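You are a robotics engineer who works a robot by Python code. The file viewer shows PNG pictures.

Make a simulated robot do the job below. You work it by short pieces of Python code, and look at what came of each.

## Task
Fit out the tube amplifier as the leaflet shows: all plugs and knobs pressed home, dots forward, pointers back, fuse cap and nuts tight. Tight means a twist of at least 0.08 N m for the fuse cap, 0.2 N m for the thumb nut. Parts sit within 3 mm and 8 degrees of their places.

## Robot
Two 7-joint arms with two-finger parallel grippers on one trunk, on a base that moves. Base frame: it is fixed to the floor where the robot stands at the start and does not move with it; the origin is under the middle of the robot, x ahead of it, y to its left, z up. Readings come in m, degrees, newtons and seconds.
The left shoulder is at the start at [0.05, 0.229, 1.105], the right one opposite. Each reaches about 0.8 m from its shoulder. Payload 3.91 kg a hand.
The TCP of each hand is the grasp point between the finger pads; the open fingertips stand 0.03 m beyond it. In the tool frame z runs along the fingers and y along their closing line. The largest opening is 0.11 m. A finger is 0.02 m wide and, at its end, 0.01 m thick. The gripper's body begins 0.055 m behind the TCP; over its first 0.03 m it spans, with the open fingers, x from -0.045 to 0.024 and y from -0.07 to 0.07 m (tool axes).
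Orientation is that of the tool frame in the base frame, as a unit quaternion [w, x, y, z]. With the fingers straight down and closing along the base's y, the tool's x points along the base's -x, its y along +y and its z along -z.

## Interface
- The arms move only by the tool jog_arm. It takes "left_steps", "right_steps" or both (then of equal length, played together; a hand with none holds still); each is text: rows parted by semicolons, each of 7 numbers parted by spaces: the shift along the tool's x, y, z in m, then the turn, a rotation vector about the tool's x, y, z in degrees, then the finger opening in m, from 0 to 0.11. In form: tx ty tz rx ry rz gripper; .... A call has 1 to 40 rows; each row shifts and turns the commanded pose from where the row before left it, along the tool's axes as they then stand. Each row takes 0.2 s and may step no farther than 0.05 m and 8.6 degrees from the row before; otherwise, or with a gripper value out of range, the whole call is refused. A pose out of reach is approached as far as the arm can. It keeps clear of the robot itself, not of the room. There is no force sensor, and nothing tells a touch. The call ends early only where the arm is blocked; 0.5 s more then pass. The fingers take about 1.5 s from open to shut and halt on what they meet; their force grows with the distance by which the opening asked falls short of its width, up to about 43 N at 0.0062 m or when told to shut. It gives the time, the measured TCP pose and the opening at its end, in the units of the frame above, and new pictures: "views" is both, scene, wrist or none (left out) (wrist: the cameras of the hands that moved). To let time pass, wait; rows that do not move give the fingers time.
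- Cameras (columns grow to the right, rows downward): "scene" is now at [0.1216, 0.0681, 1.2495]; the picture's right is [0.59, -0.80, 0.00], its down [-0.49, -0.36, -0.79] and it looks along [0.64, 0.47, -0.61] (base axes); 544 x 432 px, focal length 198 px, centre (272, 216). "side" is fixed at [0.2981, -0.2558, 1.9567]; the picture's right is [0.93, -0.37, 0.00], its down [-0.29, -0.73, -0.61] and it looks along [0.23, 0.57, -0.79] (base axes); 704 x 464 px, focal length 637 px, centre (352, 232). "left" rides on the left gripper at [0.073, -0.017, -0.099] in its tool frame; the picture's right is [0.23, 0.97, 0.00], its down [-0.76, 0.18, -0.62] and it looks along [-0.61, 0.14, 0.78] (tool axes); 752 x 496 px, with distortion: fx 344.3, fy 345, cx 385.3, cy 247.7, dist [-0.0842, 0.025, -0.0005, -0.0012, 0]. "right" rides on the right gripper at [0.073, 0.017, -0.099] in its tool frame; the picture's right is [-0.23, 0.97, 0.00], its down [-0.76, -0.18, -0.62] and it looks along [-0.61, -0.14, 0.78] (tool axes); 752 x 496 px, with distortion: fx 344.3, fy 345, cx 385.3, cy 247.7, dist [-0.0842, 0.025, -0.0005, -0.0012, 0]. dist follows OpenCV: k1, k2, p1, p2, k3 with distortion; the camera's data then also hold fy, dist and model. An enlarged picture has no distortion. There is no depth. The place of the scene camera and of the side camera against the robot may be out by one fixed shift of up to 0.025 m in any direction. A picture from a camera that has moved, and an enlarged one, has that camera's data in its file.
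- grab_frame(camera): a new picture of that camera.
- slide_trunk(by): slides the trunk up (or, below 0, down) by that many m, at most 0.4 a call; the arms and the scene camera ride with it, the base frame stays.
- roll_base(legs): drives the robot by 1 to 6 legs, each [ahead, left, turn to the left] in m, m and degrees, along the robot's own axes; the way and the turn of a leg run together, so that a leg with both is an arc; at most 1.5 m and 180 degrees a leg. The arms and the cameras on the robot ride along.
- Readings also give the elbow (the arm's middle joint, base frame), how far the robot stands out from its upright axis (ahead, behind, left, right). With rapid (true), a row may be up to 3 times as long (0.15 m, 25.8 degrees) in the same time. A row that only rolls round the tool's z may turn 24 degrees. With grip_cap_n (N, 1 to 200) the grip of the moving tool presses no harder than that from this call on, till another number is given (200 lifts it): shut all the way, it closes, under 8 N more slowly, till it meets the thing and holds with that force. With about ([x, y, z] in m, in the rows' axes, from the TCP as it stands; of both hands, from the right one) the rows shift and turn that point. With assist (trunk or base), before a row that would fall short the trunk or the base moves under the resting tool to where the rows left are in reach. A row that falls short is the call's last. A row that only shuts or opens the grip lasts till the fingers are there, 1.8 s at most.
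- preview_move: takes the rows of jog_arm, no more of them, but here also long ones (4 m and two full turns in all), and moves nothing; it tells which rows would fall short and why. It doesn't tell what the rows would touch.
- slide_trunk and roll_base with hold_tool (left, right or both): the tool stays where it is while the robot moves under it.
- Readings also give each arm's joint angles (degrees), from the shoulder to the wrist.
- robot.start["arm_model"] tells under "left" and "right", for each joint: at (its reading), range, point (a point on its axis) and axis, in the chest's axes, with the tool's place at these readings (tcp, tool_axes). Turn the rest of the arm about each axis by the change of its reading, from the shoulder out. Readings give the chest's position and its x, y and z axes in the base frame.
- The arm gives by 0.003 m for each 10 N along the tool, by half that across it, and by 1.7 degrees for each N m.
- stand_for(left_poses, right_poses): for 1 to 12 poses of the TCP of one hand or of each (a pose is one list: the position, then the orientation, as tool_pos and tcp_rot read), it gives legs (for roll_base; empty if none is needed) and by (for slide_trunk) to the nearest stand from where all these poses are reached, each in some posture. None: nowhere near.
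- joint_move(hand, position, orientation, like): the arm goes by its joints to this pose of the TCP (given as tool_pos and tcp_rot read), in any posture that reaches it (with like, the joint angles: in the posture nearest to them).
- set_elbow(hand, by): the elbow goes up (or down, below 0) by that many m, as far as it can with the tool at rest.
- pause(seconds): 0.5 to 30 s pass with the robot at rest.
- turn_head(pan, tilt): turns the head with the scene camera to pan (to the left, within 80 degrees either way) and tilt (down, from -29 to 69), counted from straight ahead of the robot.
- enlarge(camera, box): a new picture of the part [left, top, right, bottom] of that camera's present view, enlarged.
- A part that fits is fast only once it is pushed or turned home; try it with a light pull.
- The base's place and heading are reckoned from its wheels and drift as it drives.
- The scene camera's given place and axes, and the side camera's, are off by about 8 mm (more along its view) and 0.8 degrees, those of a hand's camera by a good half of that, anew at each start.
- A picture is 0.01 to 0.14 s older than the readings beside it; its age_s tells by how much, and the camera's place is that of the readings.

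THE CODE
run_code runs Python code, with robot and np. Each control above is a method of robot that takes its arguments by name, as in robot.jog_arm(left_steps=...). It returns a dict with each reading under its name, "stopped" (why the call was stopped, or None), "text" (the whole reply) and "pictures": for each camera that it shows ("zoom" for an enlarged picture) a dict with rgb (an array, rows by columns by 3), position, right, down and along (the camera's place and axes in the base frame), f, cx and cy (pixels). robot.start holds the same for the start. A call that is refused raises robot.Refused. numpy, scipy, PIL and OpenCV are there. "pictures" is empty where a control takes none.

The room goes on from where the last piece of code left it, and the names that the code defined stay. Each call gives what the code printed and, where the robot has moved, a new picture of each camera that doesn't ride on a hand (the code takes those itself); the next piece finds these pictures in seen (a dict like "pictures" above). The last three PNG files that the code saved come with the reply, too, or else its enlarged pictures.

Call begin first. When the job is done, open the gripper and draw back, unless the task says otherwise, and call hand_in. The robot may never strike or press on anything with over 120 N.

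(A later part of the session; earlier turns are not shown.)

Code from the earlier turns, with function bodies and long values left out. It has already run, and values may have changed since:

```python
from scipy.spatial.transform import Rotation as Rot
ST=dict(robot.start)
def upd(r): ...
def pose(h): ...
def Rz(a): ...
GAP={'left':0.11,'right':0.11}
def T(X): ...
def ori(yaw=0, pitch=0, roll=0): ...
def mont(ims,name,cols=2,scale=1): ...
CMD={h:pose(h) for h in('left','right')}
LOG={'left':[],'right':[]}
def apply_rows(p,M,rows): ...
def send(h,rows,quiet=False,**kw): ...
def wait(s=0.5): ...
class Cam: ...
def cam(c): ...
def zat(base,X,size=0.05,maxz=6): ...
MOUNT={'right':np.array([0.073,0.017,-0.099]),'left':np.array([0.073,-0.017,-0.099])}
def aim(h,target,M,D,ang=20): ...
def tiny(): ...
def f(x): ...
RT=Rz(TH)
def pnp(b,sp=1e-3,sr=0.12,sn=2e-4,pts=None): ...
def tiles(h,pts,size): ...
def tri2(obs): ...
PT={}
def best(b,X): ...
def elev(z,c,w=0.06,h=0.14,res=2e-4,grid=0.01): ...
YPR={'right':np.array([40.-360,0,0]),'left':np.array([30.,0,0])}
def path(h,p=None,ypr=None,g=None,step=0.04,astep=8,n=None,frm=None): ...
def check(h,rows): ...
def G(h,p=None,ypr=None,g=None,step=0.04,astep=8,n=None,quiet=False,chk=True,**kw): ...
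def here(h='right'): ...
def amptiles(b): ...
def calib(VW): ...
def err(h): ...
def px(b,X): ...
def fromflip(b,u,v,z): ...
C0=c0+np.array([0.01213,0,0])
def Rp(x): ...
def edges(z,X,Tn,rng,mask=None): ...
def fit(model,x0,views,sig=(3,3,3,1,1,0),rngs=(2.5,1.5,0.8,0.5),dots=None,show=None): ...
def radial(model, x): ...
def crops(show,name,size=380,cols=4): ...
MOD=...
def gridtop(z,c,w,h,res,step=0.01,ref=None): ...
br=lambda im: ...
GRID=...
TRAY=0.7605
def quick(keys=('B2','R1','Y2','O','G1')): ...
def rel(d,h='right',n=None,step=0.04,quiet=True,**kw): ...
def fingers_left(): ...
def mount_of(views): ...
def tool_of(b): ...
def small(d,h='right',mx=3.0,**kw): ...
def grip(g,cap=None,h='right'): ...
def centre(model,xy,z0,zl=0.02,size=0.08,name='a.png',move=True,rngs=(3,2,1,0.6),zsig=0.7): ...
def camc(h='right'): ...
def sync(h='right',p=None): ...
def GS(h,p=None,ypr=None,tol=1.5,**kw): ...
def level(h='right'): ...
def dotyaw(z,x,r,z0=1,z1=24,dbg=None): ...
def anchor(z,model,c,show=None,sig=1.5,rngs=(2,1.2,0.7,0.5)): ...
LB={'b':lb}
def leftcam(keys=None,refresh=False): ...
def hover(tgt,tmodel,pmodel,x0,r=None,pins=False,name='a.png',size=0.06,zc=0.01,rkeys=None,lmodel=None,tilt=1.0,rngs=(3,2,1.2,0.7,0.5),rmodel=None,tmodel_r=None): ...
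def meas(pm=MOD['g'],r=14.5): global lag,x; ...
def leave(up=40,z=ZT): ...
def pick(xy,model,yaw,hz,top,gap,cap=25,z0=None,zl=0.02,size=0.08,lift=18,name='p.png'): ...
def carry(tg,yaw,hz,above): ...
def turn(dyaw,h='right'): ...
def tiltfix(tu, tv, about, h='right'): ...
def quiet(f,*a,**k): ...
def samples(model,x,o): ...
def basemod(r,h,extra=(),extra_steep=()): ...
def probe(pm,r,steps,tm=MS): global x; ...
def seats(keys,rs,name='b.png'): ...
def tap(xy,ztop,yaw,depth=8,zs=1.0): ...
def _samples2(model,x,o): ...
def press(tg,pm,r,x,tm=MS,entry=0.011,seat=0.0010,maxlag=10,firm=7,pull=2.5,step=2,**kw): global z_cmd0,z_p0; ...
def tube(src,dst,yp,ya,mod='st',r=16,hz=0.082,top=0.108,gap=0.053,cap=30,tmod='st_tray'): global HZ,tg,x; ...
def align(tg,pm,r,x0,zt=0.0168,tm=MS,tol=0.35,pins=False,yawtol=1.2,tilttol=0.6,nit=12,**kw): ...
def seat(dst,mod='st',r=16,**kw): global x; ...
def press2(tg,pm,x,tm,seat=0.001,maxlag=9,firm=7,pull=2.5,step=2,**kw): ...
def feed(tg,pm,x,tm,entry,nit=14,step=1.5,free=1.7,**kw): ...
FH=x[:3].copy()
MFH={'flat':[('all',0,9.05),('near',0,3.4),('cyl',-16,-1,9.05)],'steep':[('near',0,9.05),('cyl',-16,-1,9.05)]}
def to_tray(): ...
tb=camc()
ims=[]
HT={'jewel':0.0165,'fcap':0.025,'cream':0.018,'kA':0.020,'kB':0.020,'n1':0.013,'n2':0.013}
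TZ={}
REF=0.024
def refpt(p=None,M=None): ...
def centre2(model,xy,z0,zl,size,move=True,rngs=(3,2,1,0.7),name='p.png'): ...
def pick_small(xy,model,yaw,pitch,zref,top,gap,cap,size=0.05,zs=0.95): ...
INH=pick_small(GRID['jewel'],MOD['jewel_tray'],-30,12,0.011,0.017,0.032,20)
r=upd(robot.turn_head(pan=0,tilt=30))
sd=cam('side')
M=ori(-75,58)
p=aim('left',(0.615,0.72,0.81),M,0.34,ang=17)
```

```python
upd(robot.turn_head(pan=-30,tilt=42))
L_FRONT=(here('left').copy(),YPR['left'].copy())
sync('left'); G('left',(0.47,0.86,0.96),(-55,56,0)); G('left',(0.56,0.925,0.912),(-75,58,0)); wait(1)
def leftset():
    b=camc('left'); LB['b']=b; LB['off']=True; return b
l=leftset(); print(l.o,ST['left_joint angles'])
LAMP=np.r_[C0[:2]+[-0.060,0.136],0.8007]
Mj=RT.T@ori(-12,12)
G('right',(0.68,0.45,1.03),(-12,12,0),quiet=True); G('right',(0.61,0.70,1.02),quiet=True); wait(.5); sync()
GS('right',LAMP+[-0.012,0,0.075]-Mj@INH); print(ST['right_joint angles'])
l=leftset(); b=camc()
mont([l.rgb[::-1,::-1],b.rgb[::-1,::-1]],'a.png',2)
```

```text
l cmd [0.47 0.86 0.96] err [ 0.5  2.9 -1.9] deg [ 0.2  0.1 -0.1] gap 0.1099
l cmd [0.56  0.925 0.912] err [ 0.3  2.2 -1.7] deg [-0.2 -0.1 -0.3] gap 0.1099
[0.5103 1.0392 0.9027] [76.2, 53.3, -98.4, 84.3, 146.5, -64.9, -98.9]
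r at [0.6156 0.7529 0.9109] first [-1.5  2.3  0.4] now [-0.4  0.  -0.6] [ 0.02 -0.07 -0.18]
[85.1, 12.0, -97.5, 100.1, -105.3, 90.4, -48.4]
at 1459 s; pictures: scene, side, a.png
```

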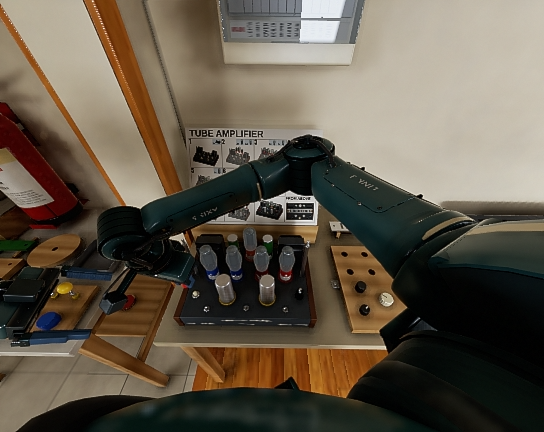

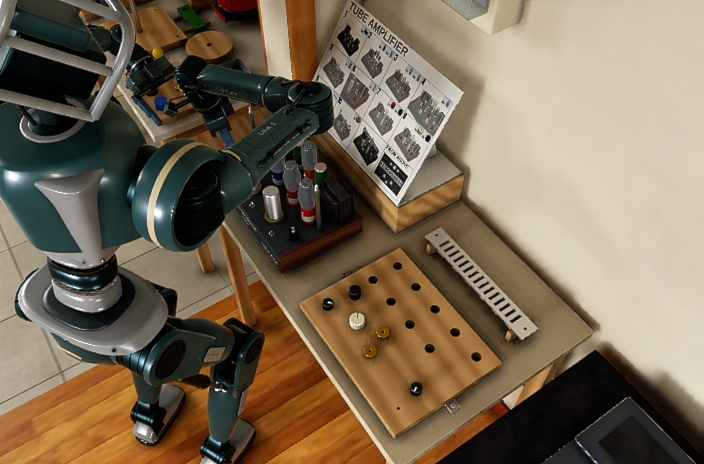

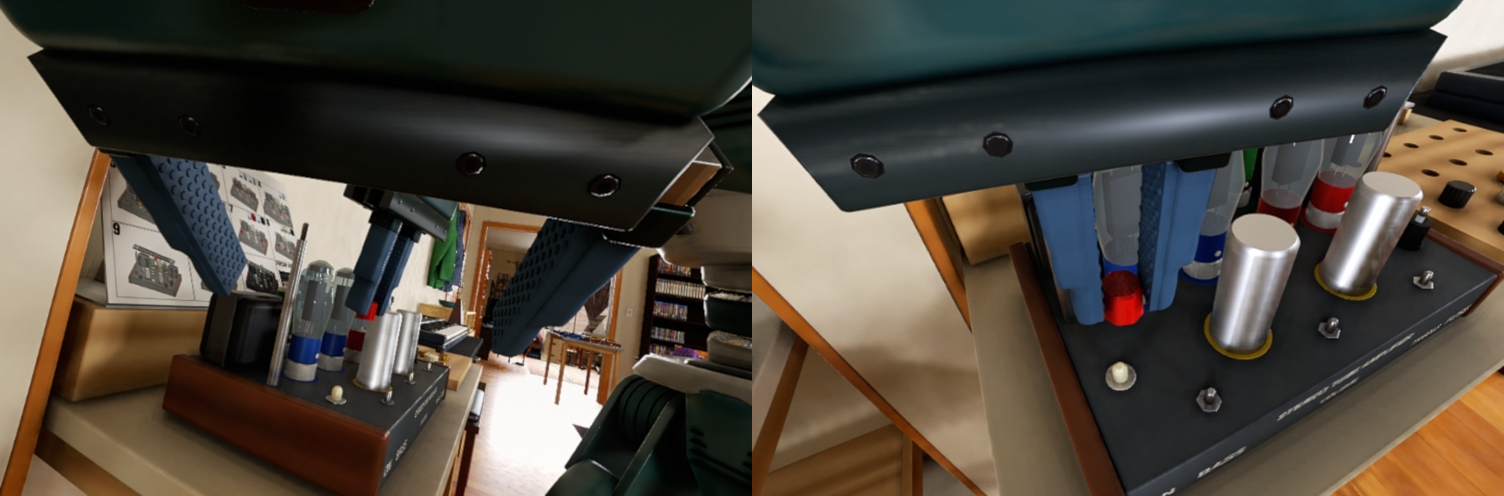

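```python
LAMP[2]=0.8012; tg=LAMP
ML={'flat':[('cyl',1,6.5,4.5),('near',-1.8,9),('far',0,9)],'steep':[('cyl',1,6.5,4.5),('near',-1.8,9)]}
MOD['jewel']={'flat':[('cyl',0.7,3.5,8.6),('near',0,8.3)],'steep':MOD['jewel_tray']}
def inhand(): return T(pose('right')[0])+RT.T@pose('right')[1]@INH
small((tg+[0,0,0.022]-inhand())*1e3); wait(.5)
KW=dict(size=0.05,zc=0.012,tilt=0.05)
x=hover(tg,ML,MOD['jewel'],inhand(),rngs=(3,2,1.2,0.7),**KW); print(inhand()-tg)
mont([br(elev(hover.z[0],tg+[0,0,0.015],0.05,0.045,1.2e-4,0.005))],'b.png',1)
```

```text
anchors (array([ 0. , -0. ,  0.1]), 0.64) (array([ 0.6, -0.8,  0.6]), 1.0) | part-target mm [ 1.31 -2.07 19.99] tilt [ 0.01 -0.  ] inl [0.92, 0.58] 
[ 0.0018 -0.0035  0.0204]
at 1469 s; pictures: scene, side, a.png, b.png
```

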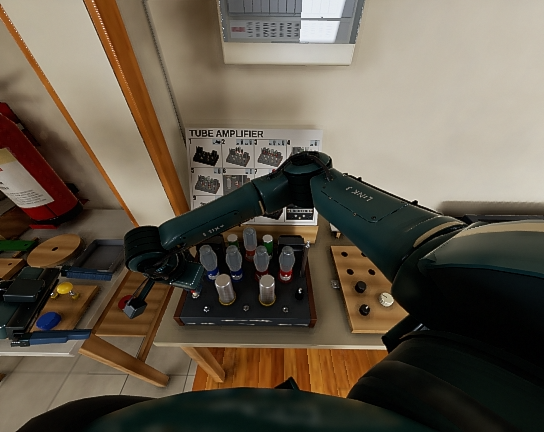

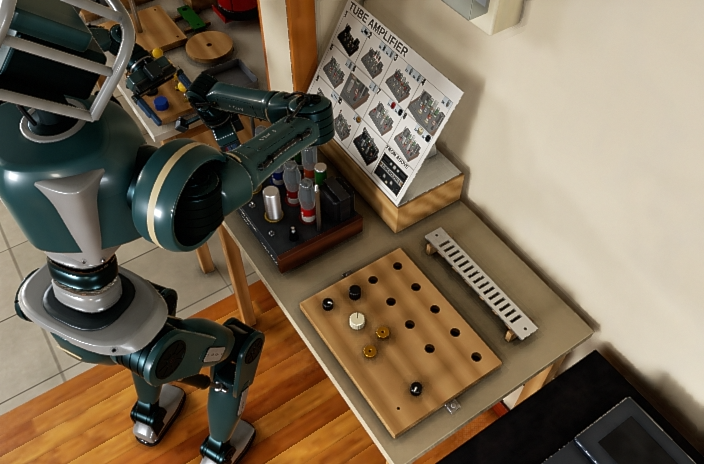

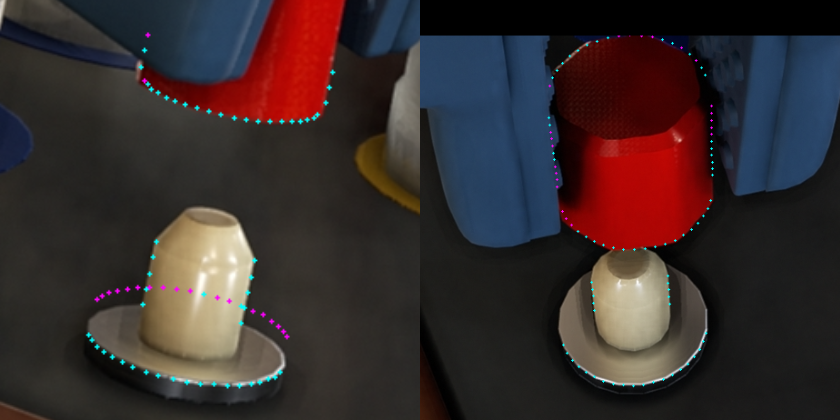

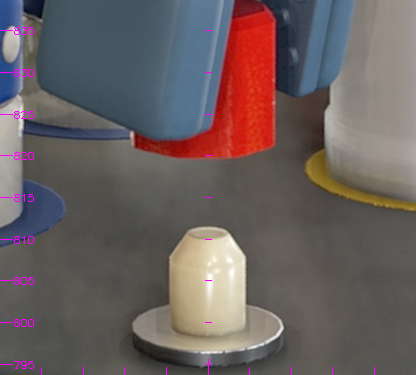

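```python
ML={'flat':[('cyl',1,6.5,4.5),('all',0,9)],'steep':[('cyl',1,6.5,4.5),('near',0,9)]}
LB['b'].o=LB['b'].o+np.array([0,0,0.002])
x=hover(tg,ML,MOD['jewel'],x[:3]+[0,0,0.002],rngs=(2,1.2,0.7),**KW)
x=align(tg,MOD['jewel'],None,x[:3],zt=0.0125,tm=ML,tol=0.6,nit=6,**KW)
z_cmd0=here()[2]; z_p0=x[2]
ML2={'flat':[('near',0,9)],'steep':[('near',0,9)]}
x=feed(tg,MOD['jewel'],x,ML2,0.0075,**KW)
mont([br(elev(hover.z[0],tg+[0,0,0.01],0.04,0.035,1.2e-4,0.005))],'b.png',1)
```

```text
anchors (array([ 0.1, -0.1,  0.4]), 0.76) (array([-0.2, -0.5, -0. ]), 1.0) | part-target mm [ 1.3  -2.04 21.62] tilt [ 0.01 -0.  ] inl [0.88, 0.56] 
[[1.3, -2.0, 9.1], [0.3, 0.4, 3.8], [-0.4, 0.4, -0.4]]
anchors (array([ 0.1, -0.1,  0.4]), 0.76) (array([-0.4,  1.3, -0.7]), 0.77) | part-target mm [-0.42  0.37 12.13] tilt [0.01 0.  ] inl [0.85, 0.47] 

['-0.4,0.4 h12.1 l0.0', '0.1,-0.6 h10.9 l0.3', '0.5,0.9 h9.5 l0.4', '0.0,-0.1 h8.6 l-0.2', '0.1,0.6 h7.4 l0.1']
at 1476 s; pictures: scene, side, a.png, b.png
```

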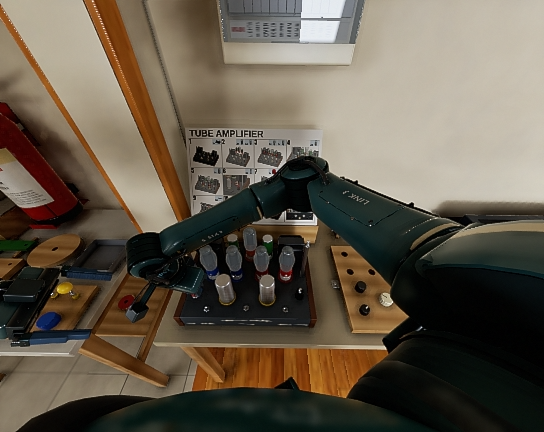

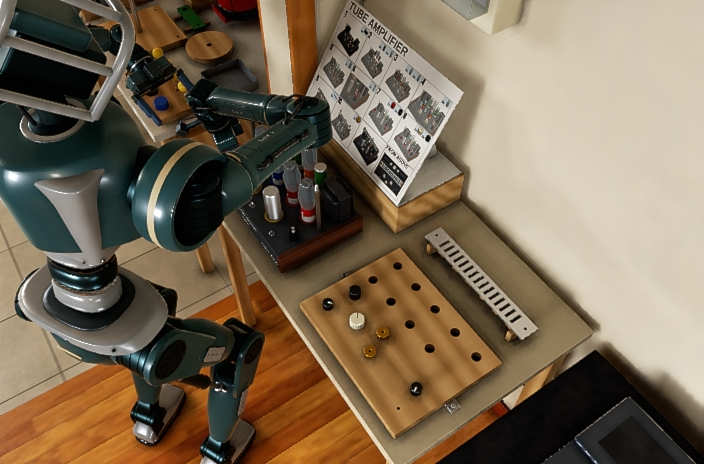

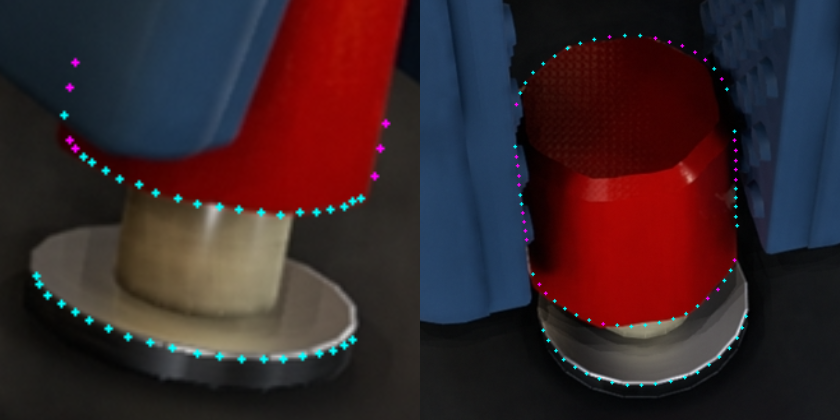

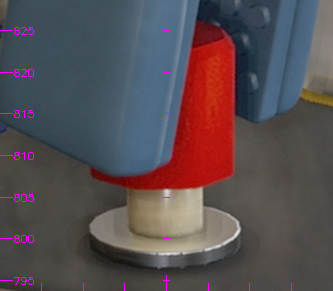

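```python
def push(depth=6,step=1.5,nmax=16,e0=None):
    if e0 is None: e0=np.mean([l_[1][2] for l_ in LOG['right'][-5:]])
    out=[]
    for i in range(nmax):
        small((0,0,-step)); wait(.5); e=err('right')[0][2]-e0; out.append('%.1f/%.1f'%((inhand()[2]-tg[2])*1e3,e))
        if e>depth: break
    print('height/lag',out); push.e0=e0; return e
def side(w=0.04,h=0.035,zc=0.008,res=1.2e-4,tm=None):
    z=zat(leftcam(),tg+[0,0,zc],max(w,h)*1.3)
    if tm: anchor(z,tm,tg,rngs=(1.2,0.7,0.5))
    return br(elev(z,tg+[0,0,zc],w,h,res,0.005))
e=push(6); i1=side()
small((0,0,e+1.8)); wait(.5); i2=side(); print(err('right')[0][2]-push.e0)
mont([i1,i2],'b.png',2)
```

```text
height/lag ['3.8/-1.2', '2.3/-1.2', '1.3/-0.7', '-0.5/-1.0', '-0.7/0.3', '-0.8/1.7', '-1.0/3.0', '-1.0/4.5', '-1.3/5.7', '-2.7/5.8', '-4.1/5.9', '-5.4/6.1']
-2.5798940670075683
at 1489 s; pictures: scene, side, b.png
```

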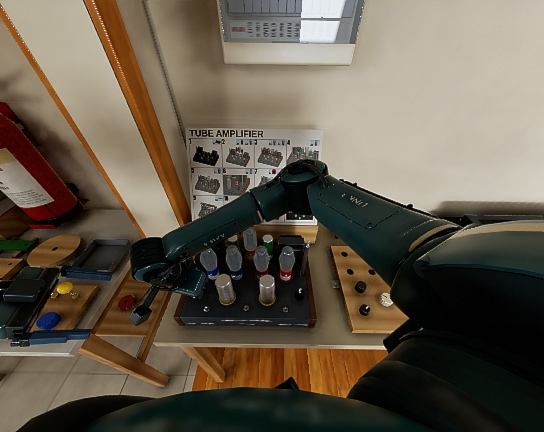

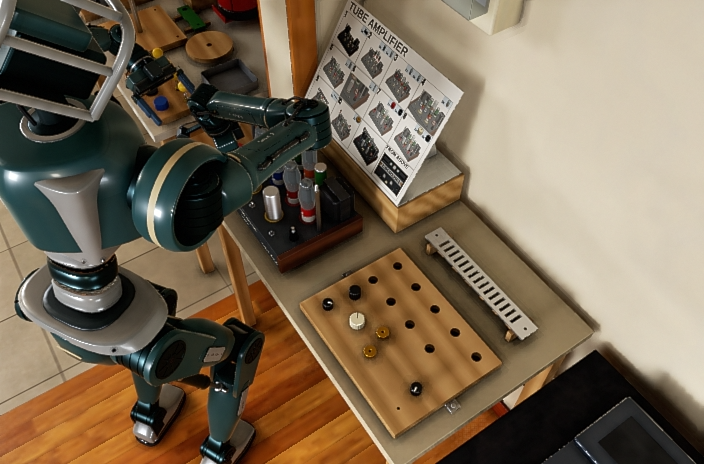

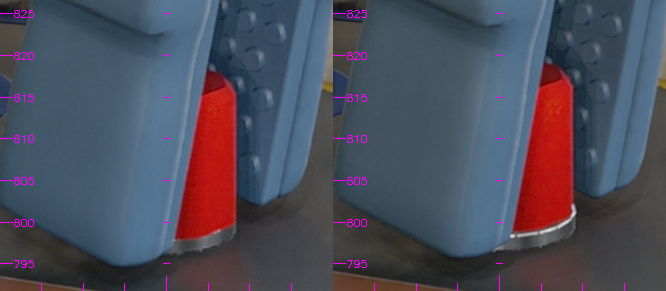

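```python
small((0,0,1)); wait(.5); i1=side(); print(err('right')[0][2]-push.e0)
small((0,0,-2.5)); grip(0.028); small((0,0,27)); grip(0.0)
def tap2(xy,ztop,depth=7):
    small((np.r_[xy,ztop+0.0045]-(T(pose('right')[0])+(RT.T@pose('right')[1])[:,2]*0.03))*1e3); wait(.5); e0=np.mean([l_[1][2] for l_ in LOG['right'][-3:]]); out=[]
    for i in range(12):
        small((0,0,-2)); wait(.5); e=err('right')[0][2]-e0; out.append(round(float(e),1))
        if e>depth: break
    print('lag',out,'tip z',(T(pose('right')[0])+(RT.T@pose('right')[1])[:,2]*0.03)[2]); small((0,0,e+10))
G('right',here()+[-0.012,0,0.03],quiet=True); G('right',None,(-15,8,0),quiet=True)
small(((np.r_[tg[:2]+[-0.004,0],0.84])-(T(pose('right')[0])+(RT.T@pose('right')[1])[:,2]*0.03))*1e3)
tap2(tg[:2]+[0.003,0],0.8185,depth=6); wait(.5); i2=side()
mont([i1,i2],'b.png',2)
```

```text
-3.5798940670075683
gap 0.0281
gap 0.001
lag [-1.3, -0.1, 2.3, 4.3, 6.2] tip z 0.8181941500099029
at 1517 s; pictures: scene, side, b.png
```

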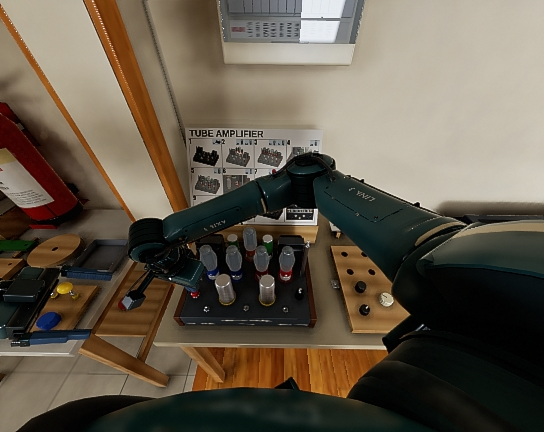

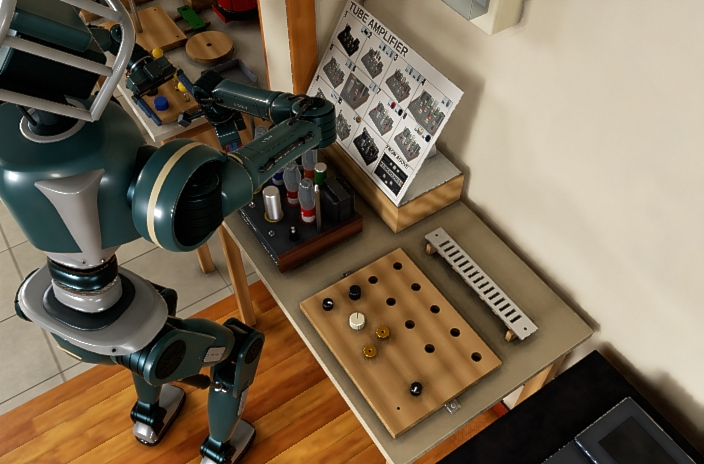

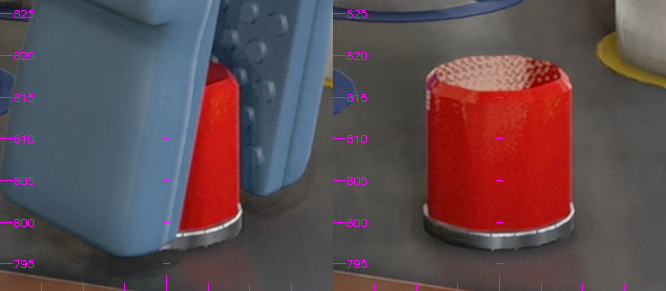

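```python
G('right',here()+[-0.015,0,0.06],quiet=True); G('right',(0.61,0.70,1.02),(0,0,0),quiet=True); G('right',(0.67,0.48,1.03),quiet=True)
sync('left'); G('left',(0.47,0.86,0.96),(-55,56,0),quiet=True); G('left',(0.468,0.775,0.922),(-47,56,0)); wait(1); l=leftset(); print(l.o)
def capP(yaw,pitch,zref): return np.r_[FH[:2],zref]-(RT.T@ori(yaw,pitch))[:,2]*REF
rows,_=path('right',capP(55,20,0.95),(55,20,0),None,0.06,20); st=(*apply_rows(*CMD['right'],rows),np.array([55.,20,0]))
for p,y in [(capP(55,20,0.826),55)]+[(capP(y,20,0.826),y) for y in (35,15,-5,-25,-40)]:
    r2,y1=path('right',p,(y,20,0),None,0.06,20,frm=st); rows+=r2; st=(*apply_rows(st[0],st[1],r2),y1)
print(len(rows),check('right',rows)); print(ST['trunk travel left (down, up)'])
```

```text
l cmd [0.468 0.775 0.922] err [-0.9  0.5  2.5] deg [ 0.4 -0.  -0.1] gap 0.1099
[0.3703 0.8517 0.9218]
16 right hand would fall short: row 2, 3, 4, 5, 6, 7, 8, 9, 10, 11, 12, 13, 14, 15 (row 2: joint 4 at its end (1 is at the shoulder); short by 0.003 m and 2.0 degrees; another posture of the arm reaches the last pose; with assist the robot looks for a place from which the rows are in reach)
[-0.385, 0.118]
at 1524 s; pictures: scene, side
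```

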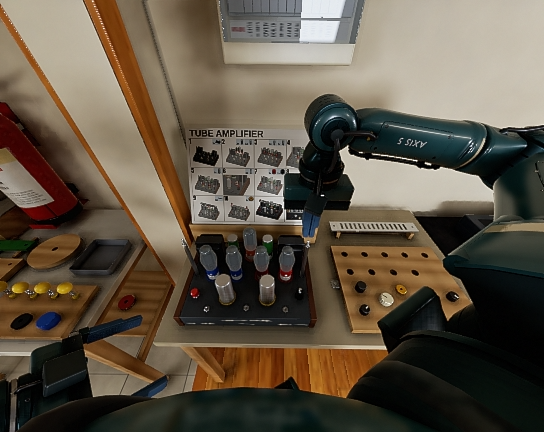

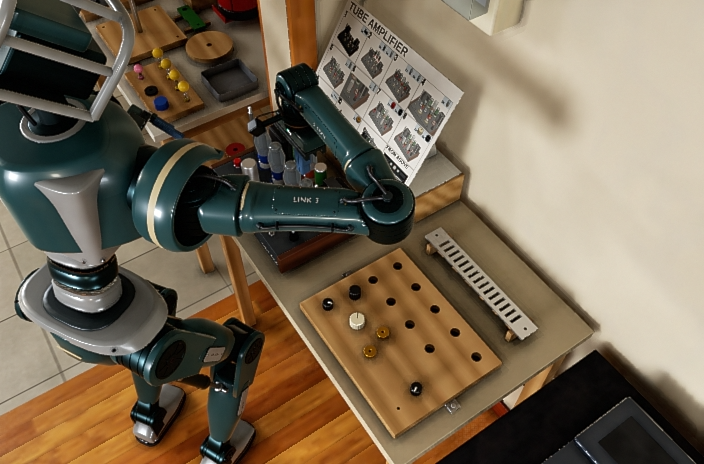

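```python
r=upd(robot.slide_trunk(by=0.10,hold_tool='both')); wait(1); print(r['text'][:600]); print(err('left'),err('right'))
sync('left'); sync('right')
def chain(pts,h='right'):
    rows=[]; st=(*CMD[h],YPR[h])
    for p,y in pts:
        r2,y1=path(h,p,y,None,0.06,20,frm=st); rows+=r2; st=(*apply_rows(st[0],st[1],r2),y1)
    return len(rows),check(h,rows)
print(chain([((0.66,0.38,0.97),(0,10,0)),(capP(-20,20,0.88)+[-0.01,-0.08,0],(-20,20,0)),(capP(20,20,0.87)+[-0.005,0,0],(20,20,0)),(capP(55,20,0.85),(55,20,0))]+[(capP(y,20,0.826),(y,20,0)) for y in (55,35,15,-5,-25,-40)]))
```

```text
time: 1526.0
left_tool_pos: [0.298, 0.8541, 0.9251]
left_tcp_rot: [0.446, 0.269, 0.842, -0.141]
left_finger_gap: 0.1099
left_joint angles: [58.8, 62.4, -109.5, 125.9, 48.3, -7.9, -2.0]
left_elbow: [-0.0542, 1.0834, 1.1738]
right_tool_pos: [0.5579, 0.6069, 1.0276]
right_tcp_rot: [-0.002, -0.102, 0.995, 0.001]
right_finger_gap: 0.001
right_joint angles: [78.6, 73.0, -88.1, 133.3, -98.5, 85.6, -89.5]
right_elbow: [0.603, 0.3112, 1.2414]
trunk travel left (down, up): [-0.485, 0.018]
robot x, y, heading: [0.138, 0.5921, 41.8]
stands out: [0.371, 0.295, 0.56, 0.58]
chest position: [0.138, 0.5932, 1.
(array([-1.1, -0.1,  3.1]), array([ 0.25, -0.06, -0.03])) (array([ 0.6, -0.4, -1.9]), array([ 0.14,  0.22, -0.13]))
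(19, None)
at 1527 s; pictures: scene, side
```

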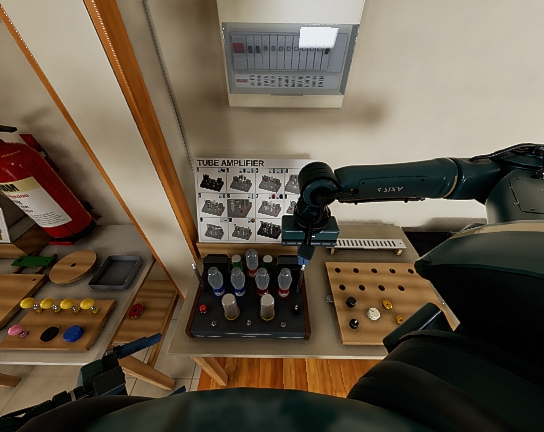

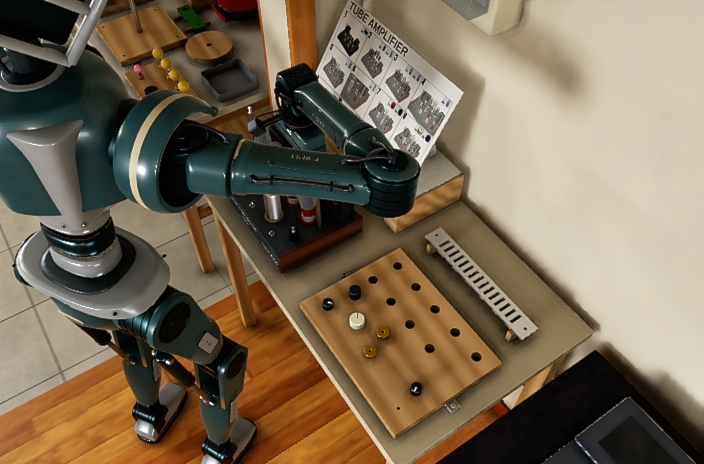

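```python
G('right',(0.68,0.35,1.02),quiet=True)
MOD['fcap_tray']=[('near',0,12.9),('cyl',3,20,13.0),('far',23,12.8)]
INH=pick_small(GRID['fcap'],MOD['fcap_tray'],-20,20,0.014,0.025,0.041,25,size=0.06,zs=0.90); print(INH)
small((0,0,9)); G('right',here()+[0,0,0.09],quiet=True); print(ST['right_finger_gap'])
Mc=lambda y,pt=20: RT.T@ori(y,pt)
def capT(yaw,zb): return np.r_[FH[:2],zb]-Mc(yaw)@INH
print(chain([(capT(-20,0.865)+[-0.01,-0.08,0],(-20,20,0)),(capT(20,0.86)+[-0.008,0,0],(20,20,0)),(capT(50,0.85),(50,20,0))]))
```

```text
r at [0.6661 0.2976 0.8321] first [ 0.6  0.8 -0.5] now [ 0.6  0.8 -0.5] [-0.14  0.18 -0.02]
[57.1, 86.8, -119.5, 124.1, -161.8, 53.6, -55.2]
part [0.6738 0.2961 0.7607] inl [0.75] from ref [ -0.64   0.53 -48.61]
part [0.6733 0.2956 0.7622] inl [0.72] from ref [ -2.59   0.6  -16.74]
part [0.673  0.2962 0.7613] inl [0.75] from ref [  0.47   0.02 -12.81]
gap 0.0254
part [0.6738 0.2955 0.7608] inl [0.61] from ref [  0.72  -0.42 -13.11]
[ 0.0037 -0.0001  0.0366]
0.0254
(7, None)
at 1546 s; pictures: scene, side, p.png
```

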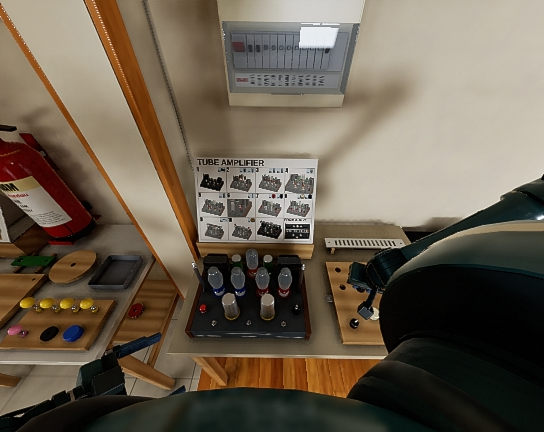

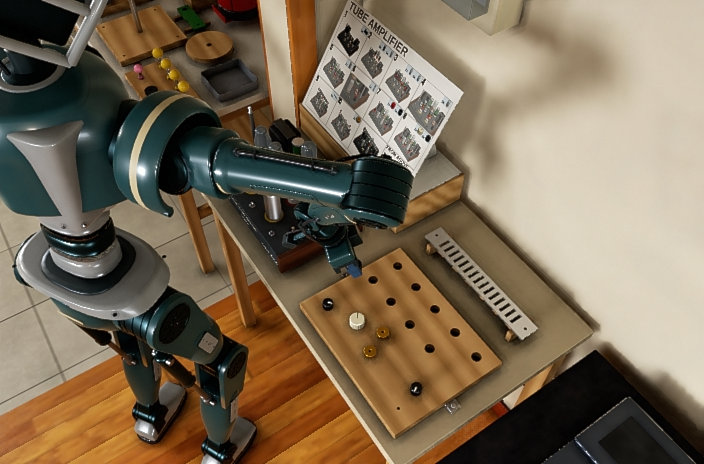

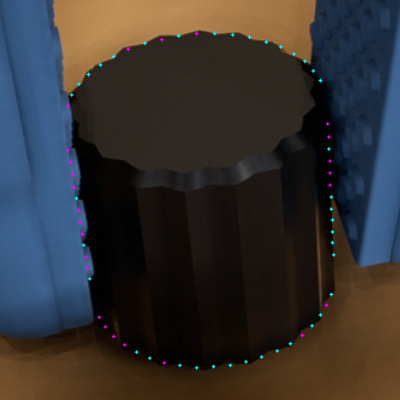

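```python
G('right',capT(-20,0.865)+[-0.015,-0.08,0],(-20,20,0),quiet=True); wait(.5); sync()
G('right',capT(15,0.865)+[-0.01,0,0],(15,20,0),quiet=True); GS('right',capT(50,0.858),(50,20,0)); print(ST['right_joint angles'],T(ST['right_elbow']))
tg=FH; small((tg+[0,0,0.020]-inhand())*1e3); wait(.5)
l=leftset(); z=zat(l,FH,0.05); a=anchor(z,MFH,FH,rngs=(4,2.5,1.2,0.6)); print(a); LB['b'].o=z.o.copy()
MOD['fcap']={'flat':[('cyl',1,6,13.0),('near',0,12.8)],'steep':MOD['fcap_tray']}
KW=dict(size=0.06,zc=0.015,tilt=0.05)
x=hover(tg,MFH,MOD['fcap'],inhand(),rngs=(3,2,1.2,0.7),**KW); print(inhand()-tg)
mont([br(elev(hover.z[0],tg+[0,0,0.015],0.05,0.055,1.2e-4,0.005)),br(hover.z[1].rgb[::-1,::-1])],'b.png',2)
```

```text
r at [0.6263 0.4726 0.8937] first [ 0.9 -1.3 -0.6] now [0.3 0.6 0. ] [-0.08 -0.13 -0.19]
[4.8, 72.8, -49.8, 137.7, -150.9, 62.0, -132.5] [0.5796 0.1372 1.156 ]
(array([-0.8, -0.2, -1.4]), 0.64)
anchors (array([ 0.,  0., -0.]), 0.61) (array([-0.9,  0.2, -0.5]), 0.84) | part-target mm [-1.81  0.33 20.45] tilt [0.01 0.01] inl [0.4, 0.64] 
[-0.0018  0.001   0.0199]
at 1557 s; pictures: scene, side, a.png, b.png
```

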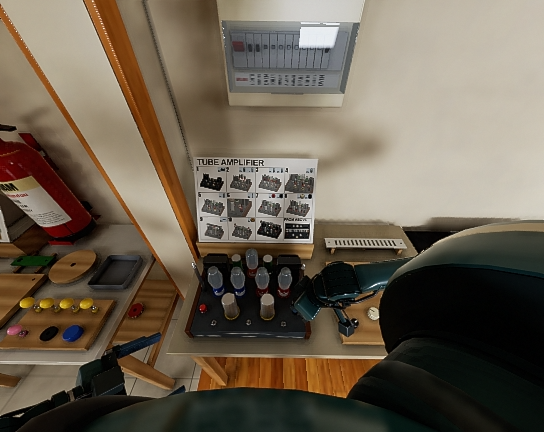

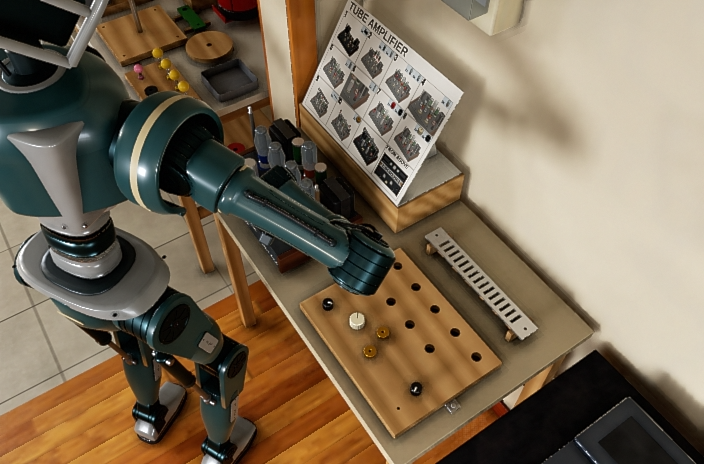

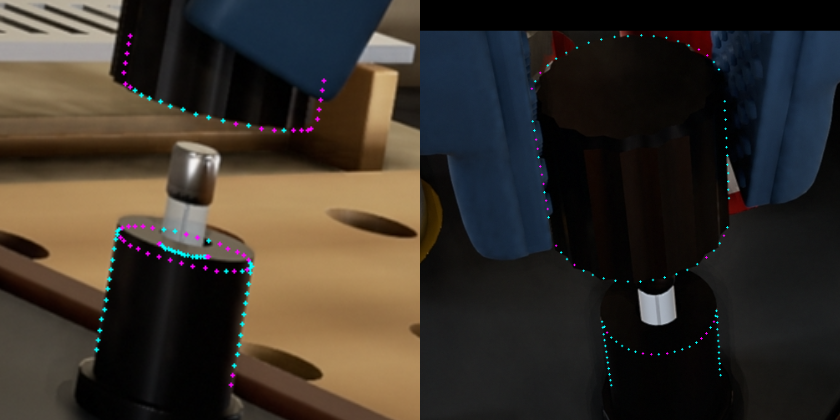

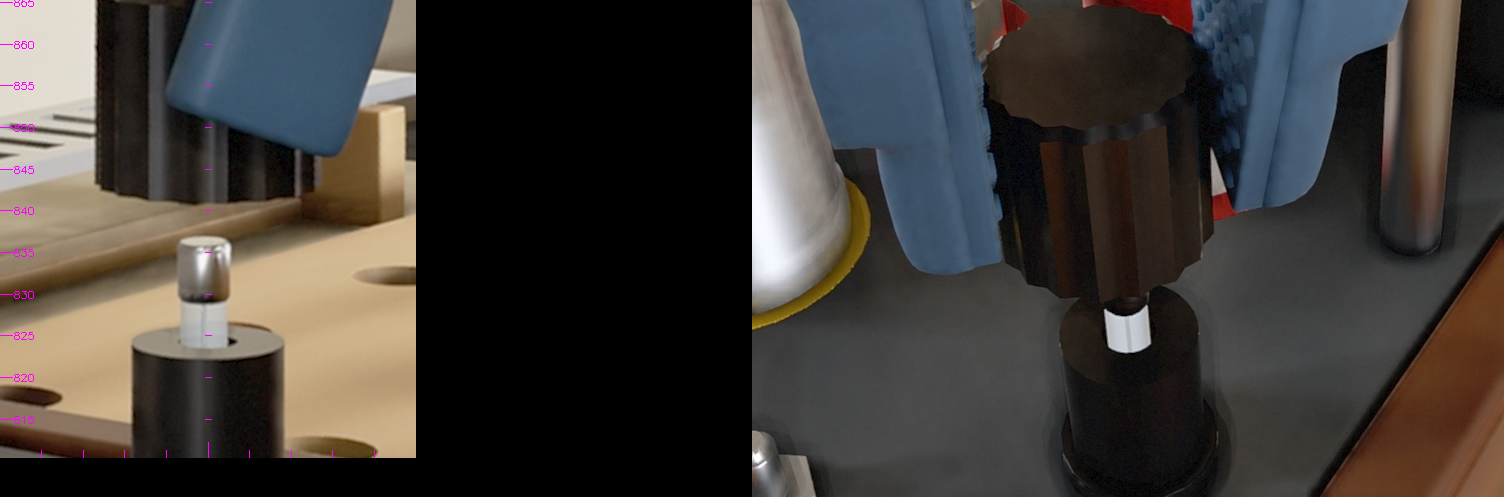

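```python
LB['b'].o=LB['b'].o-np.array([0,0,0.0013])
MFH={'flat':[('near',0,9.05),('cyl',-16,-1,9.05)],'steep':[('cyl',-16,-1,9.05),('near',-23.5,11)]}
MOD['fcap']={'flat':[('cyl',1,4,13.4),('near',0,13.1)],'steep':[('near',0,13.1),('cyl',3,20,13.3),('far',23,13.0)]}
_anchor=anchor
def anchor(z,model,c,show=None,sig=1.5,rngs=None):
    if z.name=='left' and rngs is None: rngs=(1.2,0.8,0.5)
    return _anchor(z,model,c,show,sig,rngs or (2,1.2,0.7,0.5))
x=hover(tg,MFH,MOD['fcap'],tg+[-0.0005,0.001,0.019],rngs=(2,1.2,0.8),**KW)
```

```text
anchors (array([ 0.,  0., -0.]), 0.98) (array([-1.7, -0.5, -1.5]), 0.55) | part-target mm [ 0.83  2.68 19.41] tilt [ 0.01 -0.01] inl [0.42, 0.61]
at 1557 s; pictures: a.png
```

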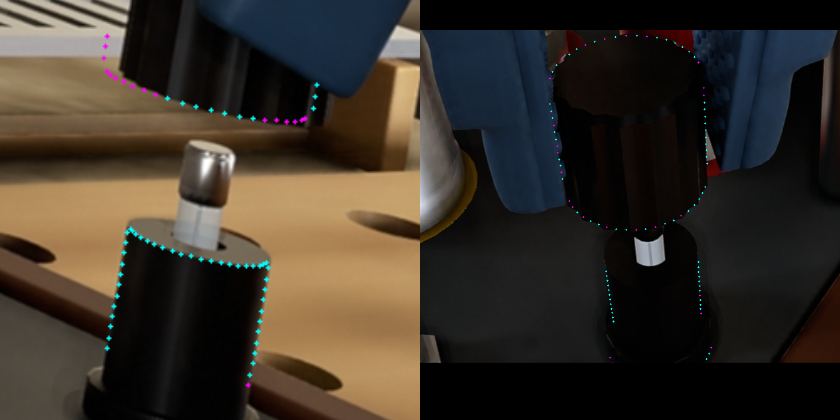

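```python
MFH['steep']=[('near',0,9.05),('cyl',-16,-1,9.05)]
x=hover(tg,MFH,MOD['fcap'],tg+[-0.0005,0.001,0.019],rngs=(2,1.2,0.8),**KW)
```

```text
anchors (array([ 0.,  0., -0.]), 0.98) (array([-0.9,  0.2, -0.5]), 0.91) | part-target mm [-0.84  1.31 19.33] tilt [ 0.01 -0.  ] inl [0.88, 0.58]
at 1557 s; pictures: a.png
```

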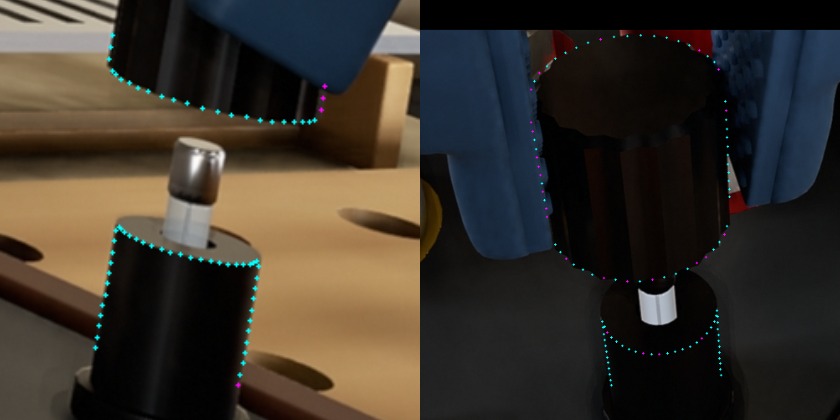

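```python
hover1=hover
def hover2(tgt,tmodel,pmodel,x0,r=None,pins=False,name='a.png',size=0.06,zc=0.01,tilt=0,rngs=(2.5,1.5,0.8),**kw):
    show=[]; l=leftcam(); zl=zat(l,tgt+[0,0,zc],size*1.2); b=camc(); zr=zat(b,tgt+[0,0,zc],size)
    al=anchor(zl,tmodel,tgt,show); ar=anchor(zr,tmodel,tgt,show,rngs=(2.5,1.5,0.8,0.5)); b.o=zr.o; A=[];B=[];X=[];inl=[]
    for z in(zl,zr):
        x,i=fit(pmodel,x0[:3],[z],sig=(2,2,2,0,0,0),rngs=rngs,show=show); d=x[:3]-z.o; n=np.array([d[1],-d[0]])/np.hypot(*d[:2]); A.append(n);B.append(n@x[:2]);X.append(x[:3]);inl+=i
    uv=np.linalg.solve(A,B); d=X[0]-zl.o; zz=zl.o[2]+d[2]*np.hypot(*(uv-zl.o[:2]))/np.hypot(*d[:2]); x=np.r_[uv,zz,0,0,0]
    crops(show,name,420); print('anchors',al,ar,'| part-target mm',((x[:3]-tgt)*1e3).round(2),'inl',inl); hover.tool=tool_of(b); hover.z=(zl,zr)
    return x
hover=hover2
MFH2={'flat':[('cyl',-18,-4,9.05),('near',-20.3,9.05)],'steep':[('cyl',-20,-8,9.05)]}
x=align(tg,MOD['fcap'],None,x[:3],zt=0.0138,tm=MFH,tol=0.6,nit=6,**KW)
small((0,0,-6)); wait(.5); x=hover(tg,MFH,MOD['fcap'],x[:3]-[0,0,0.006],**KW)
mont([br(elev(hover.z[0],tg+[0,0,-0.005],0.04,0.045,1.2e-4,0.005)),br(hover.z[1].rgb[::-1,::-1])],'b.png',2)
```

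```text
[[-0.8, 1.2, 5.5], [0.2, 0.2, 2.4], [0.1, -0.9, 0.3], [0.2, 0.1, 0.3]]
anchors (array([ 0., -0.,  0.]), 0.98) (array([-0.3, -0.6, -0.6]), 0.89) | part-target mm [ 0.21  0.15 14.12] inl [0.85, 0.64]

anchors (array([0., 0., 0.]), 0.98) (array([-0.3, -0.5, -0.6]), 0.93) | part-target mm [0.12 0.63 7.88] inl [0.88, 0.62]
at 1562 s; pictures: scene, side, a.png, b.png
```

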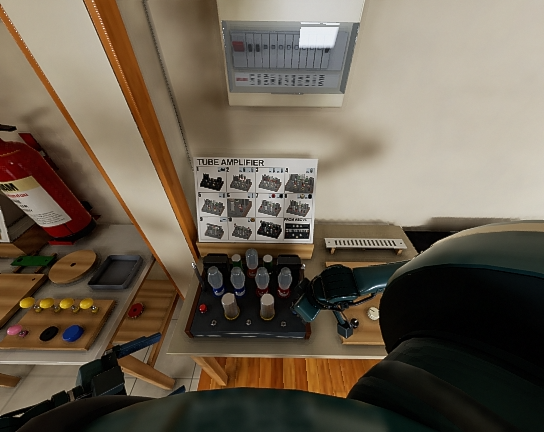

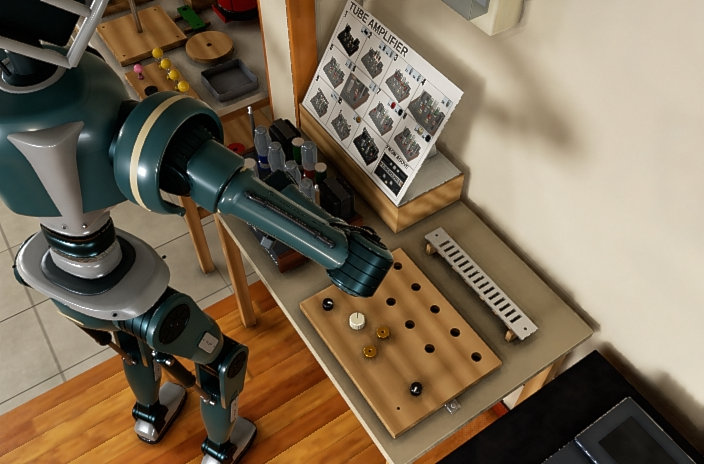

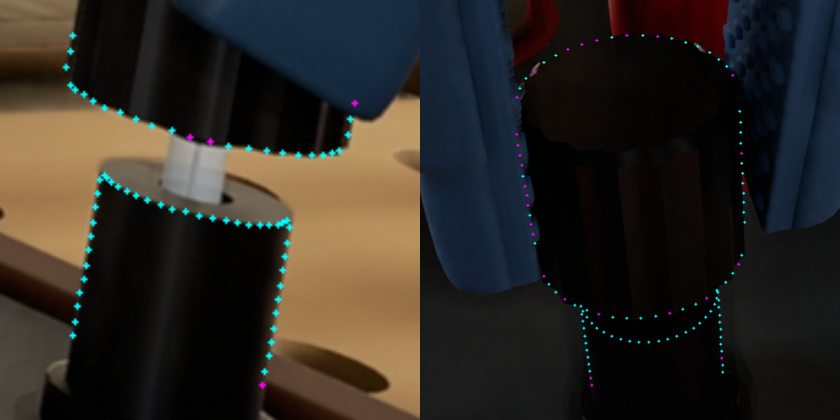

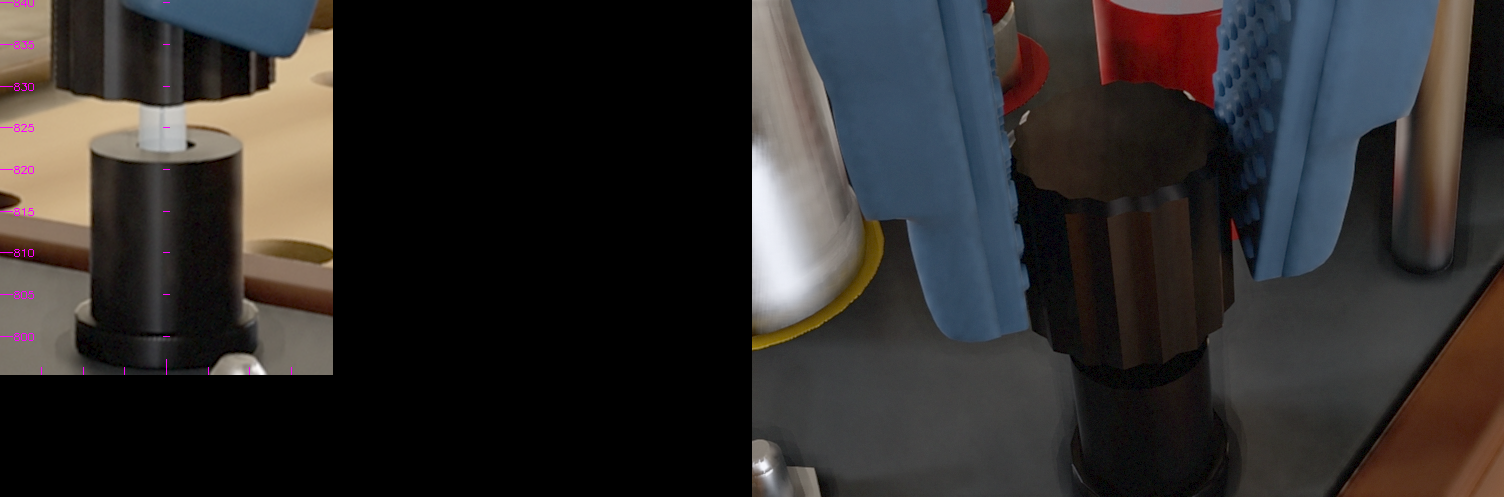

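```python
MFH2={'flat':[('cyl',-18,-12,9.05),('cyl',-23,-21,11),('near',-23.8,11)],'steep':[('cyl',-20,-10,9.05)]}
z=zat(leftcam(),tg,0.06); xx,i=fit(MFH2,tg,[z],sig=(0.01,0.01,1,0,0,0),rngs=(1,0.5)); print((xx[:3]-tg)*1e3,i)
dz=(xx[2]-tg[2])*1e3; MFH2['flat']=[('cyl',-18,-12,9.05),('cyl',-23+dz,-21+dz,11),('near',-23.8+dz,11)]
z_cmd0=here()[2]; z_p0=x[2]; log=[]
for i in range(16):
    h=x[2]-tg[2]; lag=(x[2]-z_p0-(here()[2]-z_cmd0))*1e3; e=(x[:2]-tg[:2])*1e3; log.append('%.1f,%.1f h%.1f l%.1f'%(*e,h*1e3,lag))
    if lag>2.4: break
    small([*(-0.6*e*(h>-0.002)),-1.5]); wait(.5); x=quiet(hover,tg,MFH2,MOD['fcap'],np.r_[tg[:2],x[2]-0.001],rngs=(2,1.2,0.8),size=0.065,zc=0.003)
print(log); mont([side(0.04,0.045,-0.005)],'b.png',1)
```

```text
[ 0.     -0.0001 -0.1013] [0.83]
['0.1,0.6 h7.9 l0.0', '0.1,0.5 h6.0 l-0.3', '0.0,-0.6 h5.1 l0.2', '-0.8,-0.6 h3.6 l0.3', '0.1,-0.4 h1.5 l-0.4', '0.1,0.3 h-0.6 l-1.0', '0.1,-0.1 h-2.6 l-1.5', '0.1,-0.1 h-2.6 l0.1', '0.1,-0.1 h-2.6 l1.5', '0.1,-0.1 h-2.7 l2.9']
at 1571 s; pictures: scene, side, a.png, b.png
```

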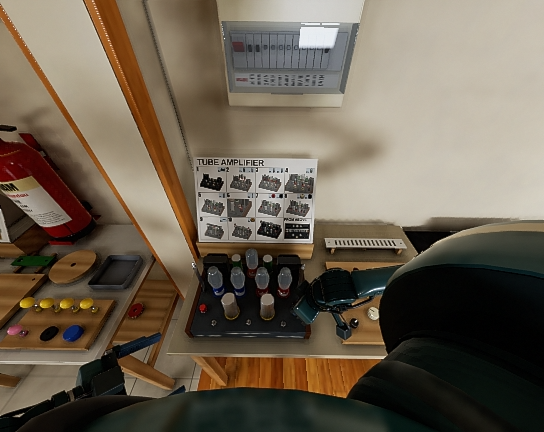

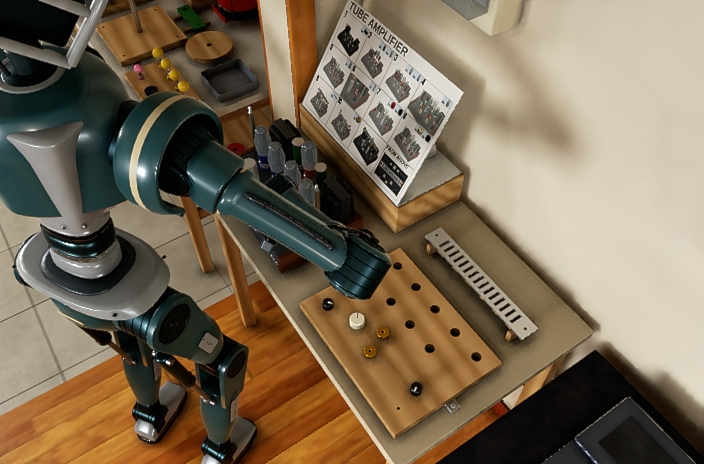

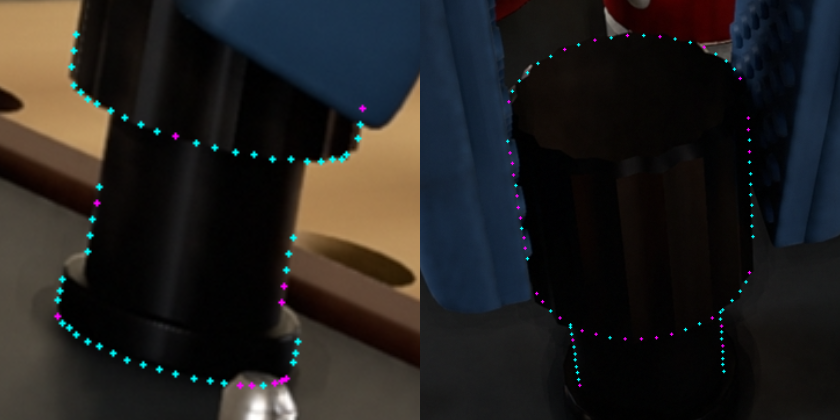

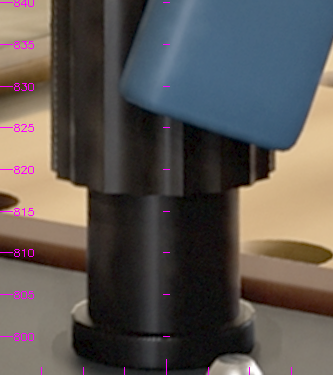

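```python
def twist(dyaw,axis,dz=0,h='right',st=6,**kw):
    # axis: point in command space (base frame); turn about the vertical through it
    p,M=CMD[h]; n=int(np.ceil(abs(dyaw)/st)); rows=[]; dR=Rz(dyaw/n)
    for i in range(n):
        p1=axis+dR@(p-axis)+[0,0,dz/1e3/n]; M1=dR@M
        rows.append(list(M.T@(p1-p))+list(Rot.from_matrix(M.T@M1).as_rotvec(degrees=True))+[GAP[h]]); p,M=p1,M1
    for i in range(0,len(rows),40):
        t=check(h,rows[:i+40]) if i==0 else None
        if t: raise RuntimeError(t)
    send(h,rows,True,**kw); YPR[h]=YPR[h]+[dyaw,0,0]
def axis_now(): return CMD['right'][0]+CMD['right'][1]@INH
def caph(x0):
    z=zat(leftcam(),tg+[0,0,-0.005],0.06); anchor(z,MFH2,tg)
    x,i=fit([('near',0,13.1)],np.r_[tg[:2],x0],[z],sig=(0.001,0.001,2,0,0,0),rngs=(1.5,0.8)); return x[2],i[0],br(elev(z,tg+[0,0,0.002],0.036,0.05,1.5e-4,0.005))
small((0,0,2)); ims=[]; zc_,i,im=caph(x[2]); print((zc_-tg[2])*1e3,i); ims.append(im)
AX=axis_now()
for k in range(3):
    twist(-27,AX,-0.2); wait(.5); zc_,i,im=caph(zc_); ims.append(im); print(YPR['right'],'h %.2f'%((zc_-tg[2])*1e3),i,err('right'),((inhand()-tg)*1e3).round(1),ST['right_finger_gap'])
mont(ims,'b.png',4); print(ST['right_joint angles'])
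```

```text
-2.590073435005391 0.95
[23. 20.  0.] h -2.69 1.0 (array([-1.8,  0.6,  1.3]), array([-0.19, -0.16, -0.14])) [-1.3 -0.8 -2.6] 0.0254
[-4. 20.  0.] h -2.78 0.9 (array([-3.5,  1.7,  2.2]), array([-0.32, -0.17, -0.2 ])) [-3.1  0.2 -1.9] 0.0254
[-31.  20.   0.] h -2.84 1.0 (array([-2.9,  1.9,  1.3]), array([-0.25, -0.24,  0.09])) [-2.4  0.5 -2.9] 0.0254
[19.9, 50.1, -65.6, 126.9, -158.2, 99.9, -51.8]
at 1577 s; pictures: scene, side, b.png
```

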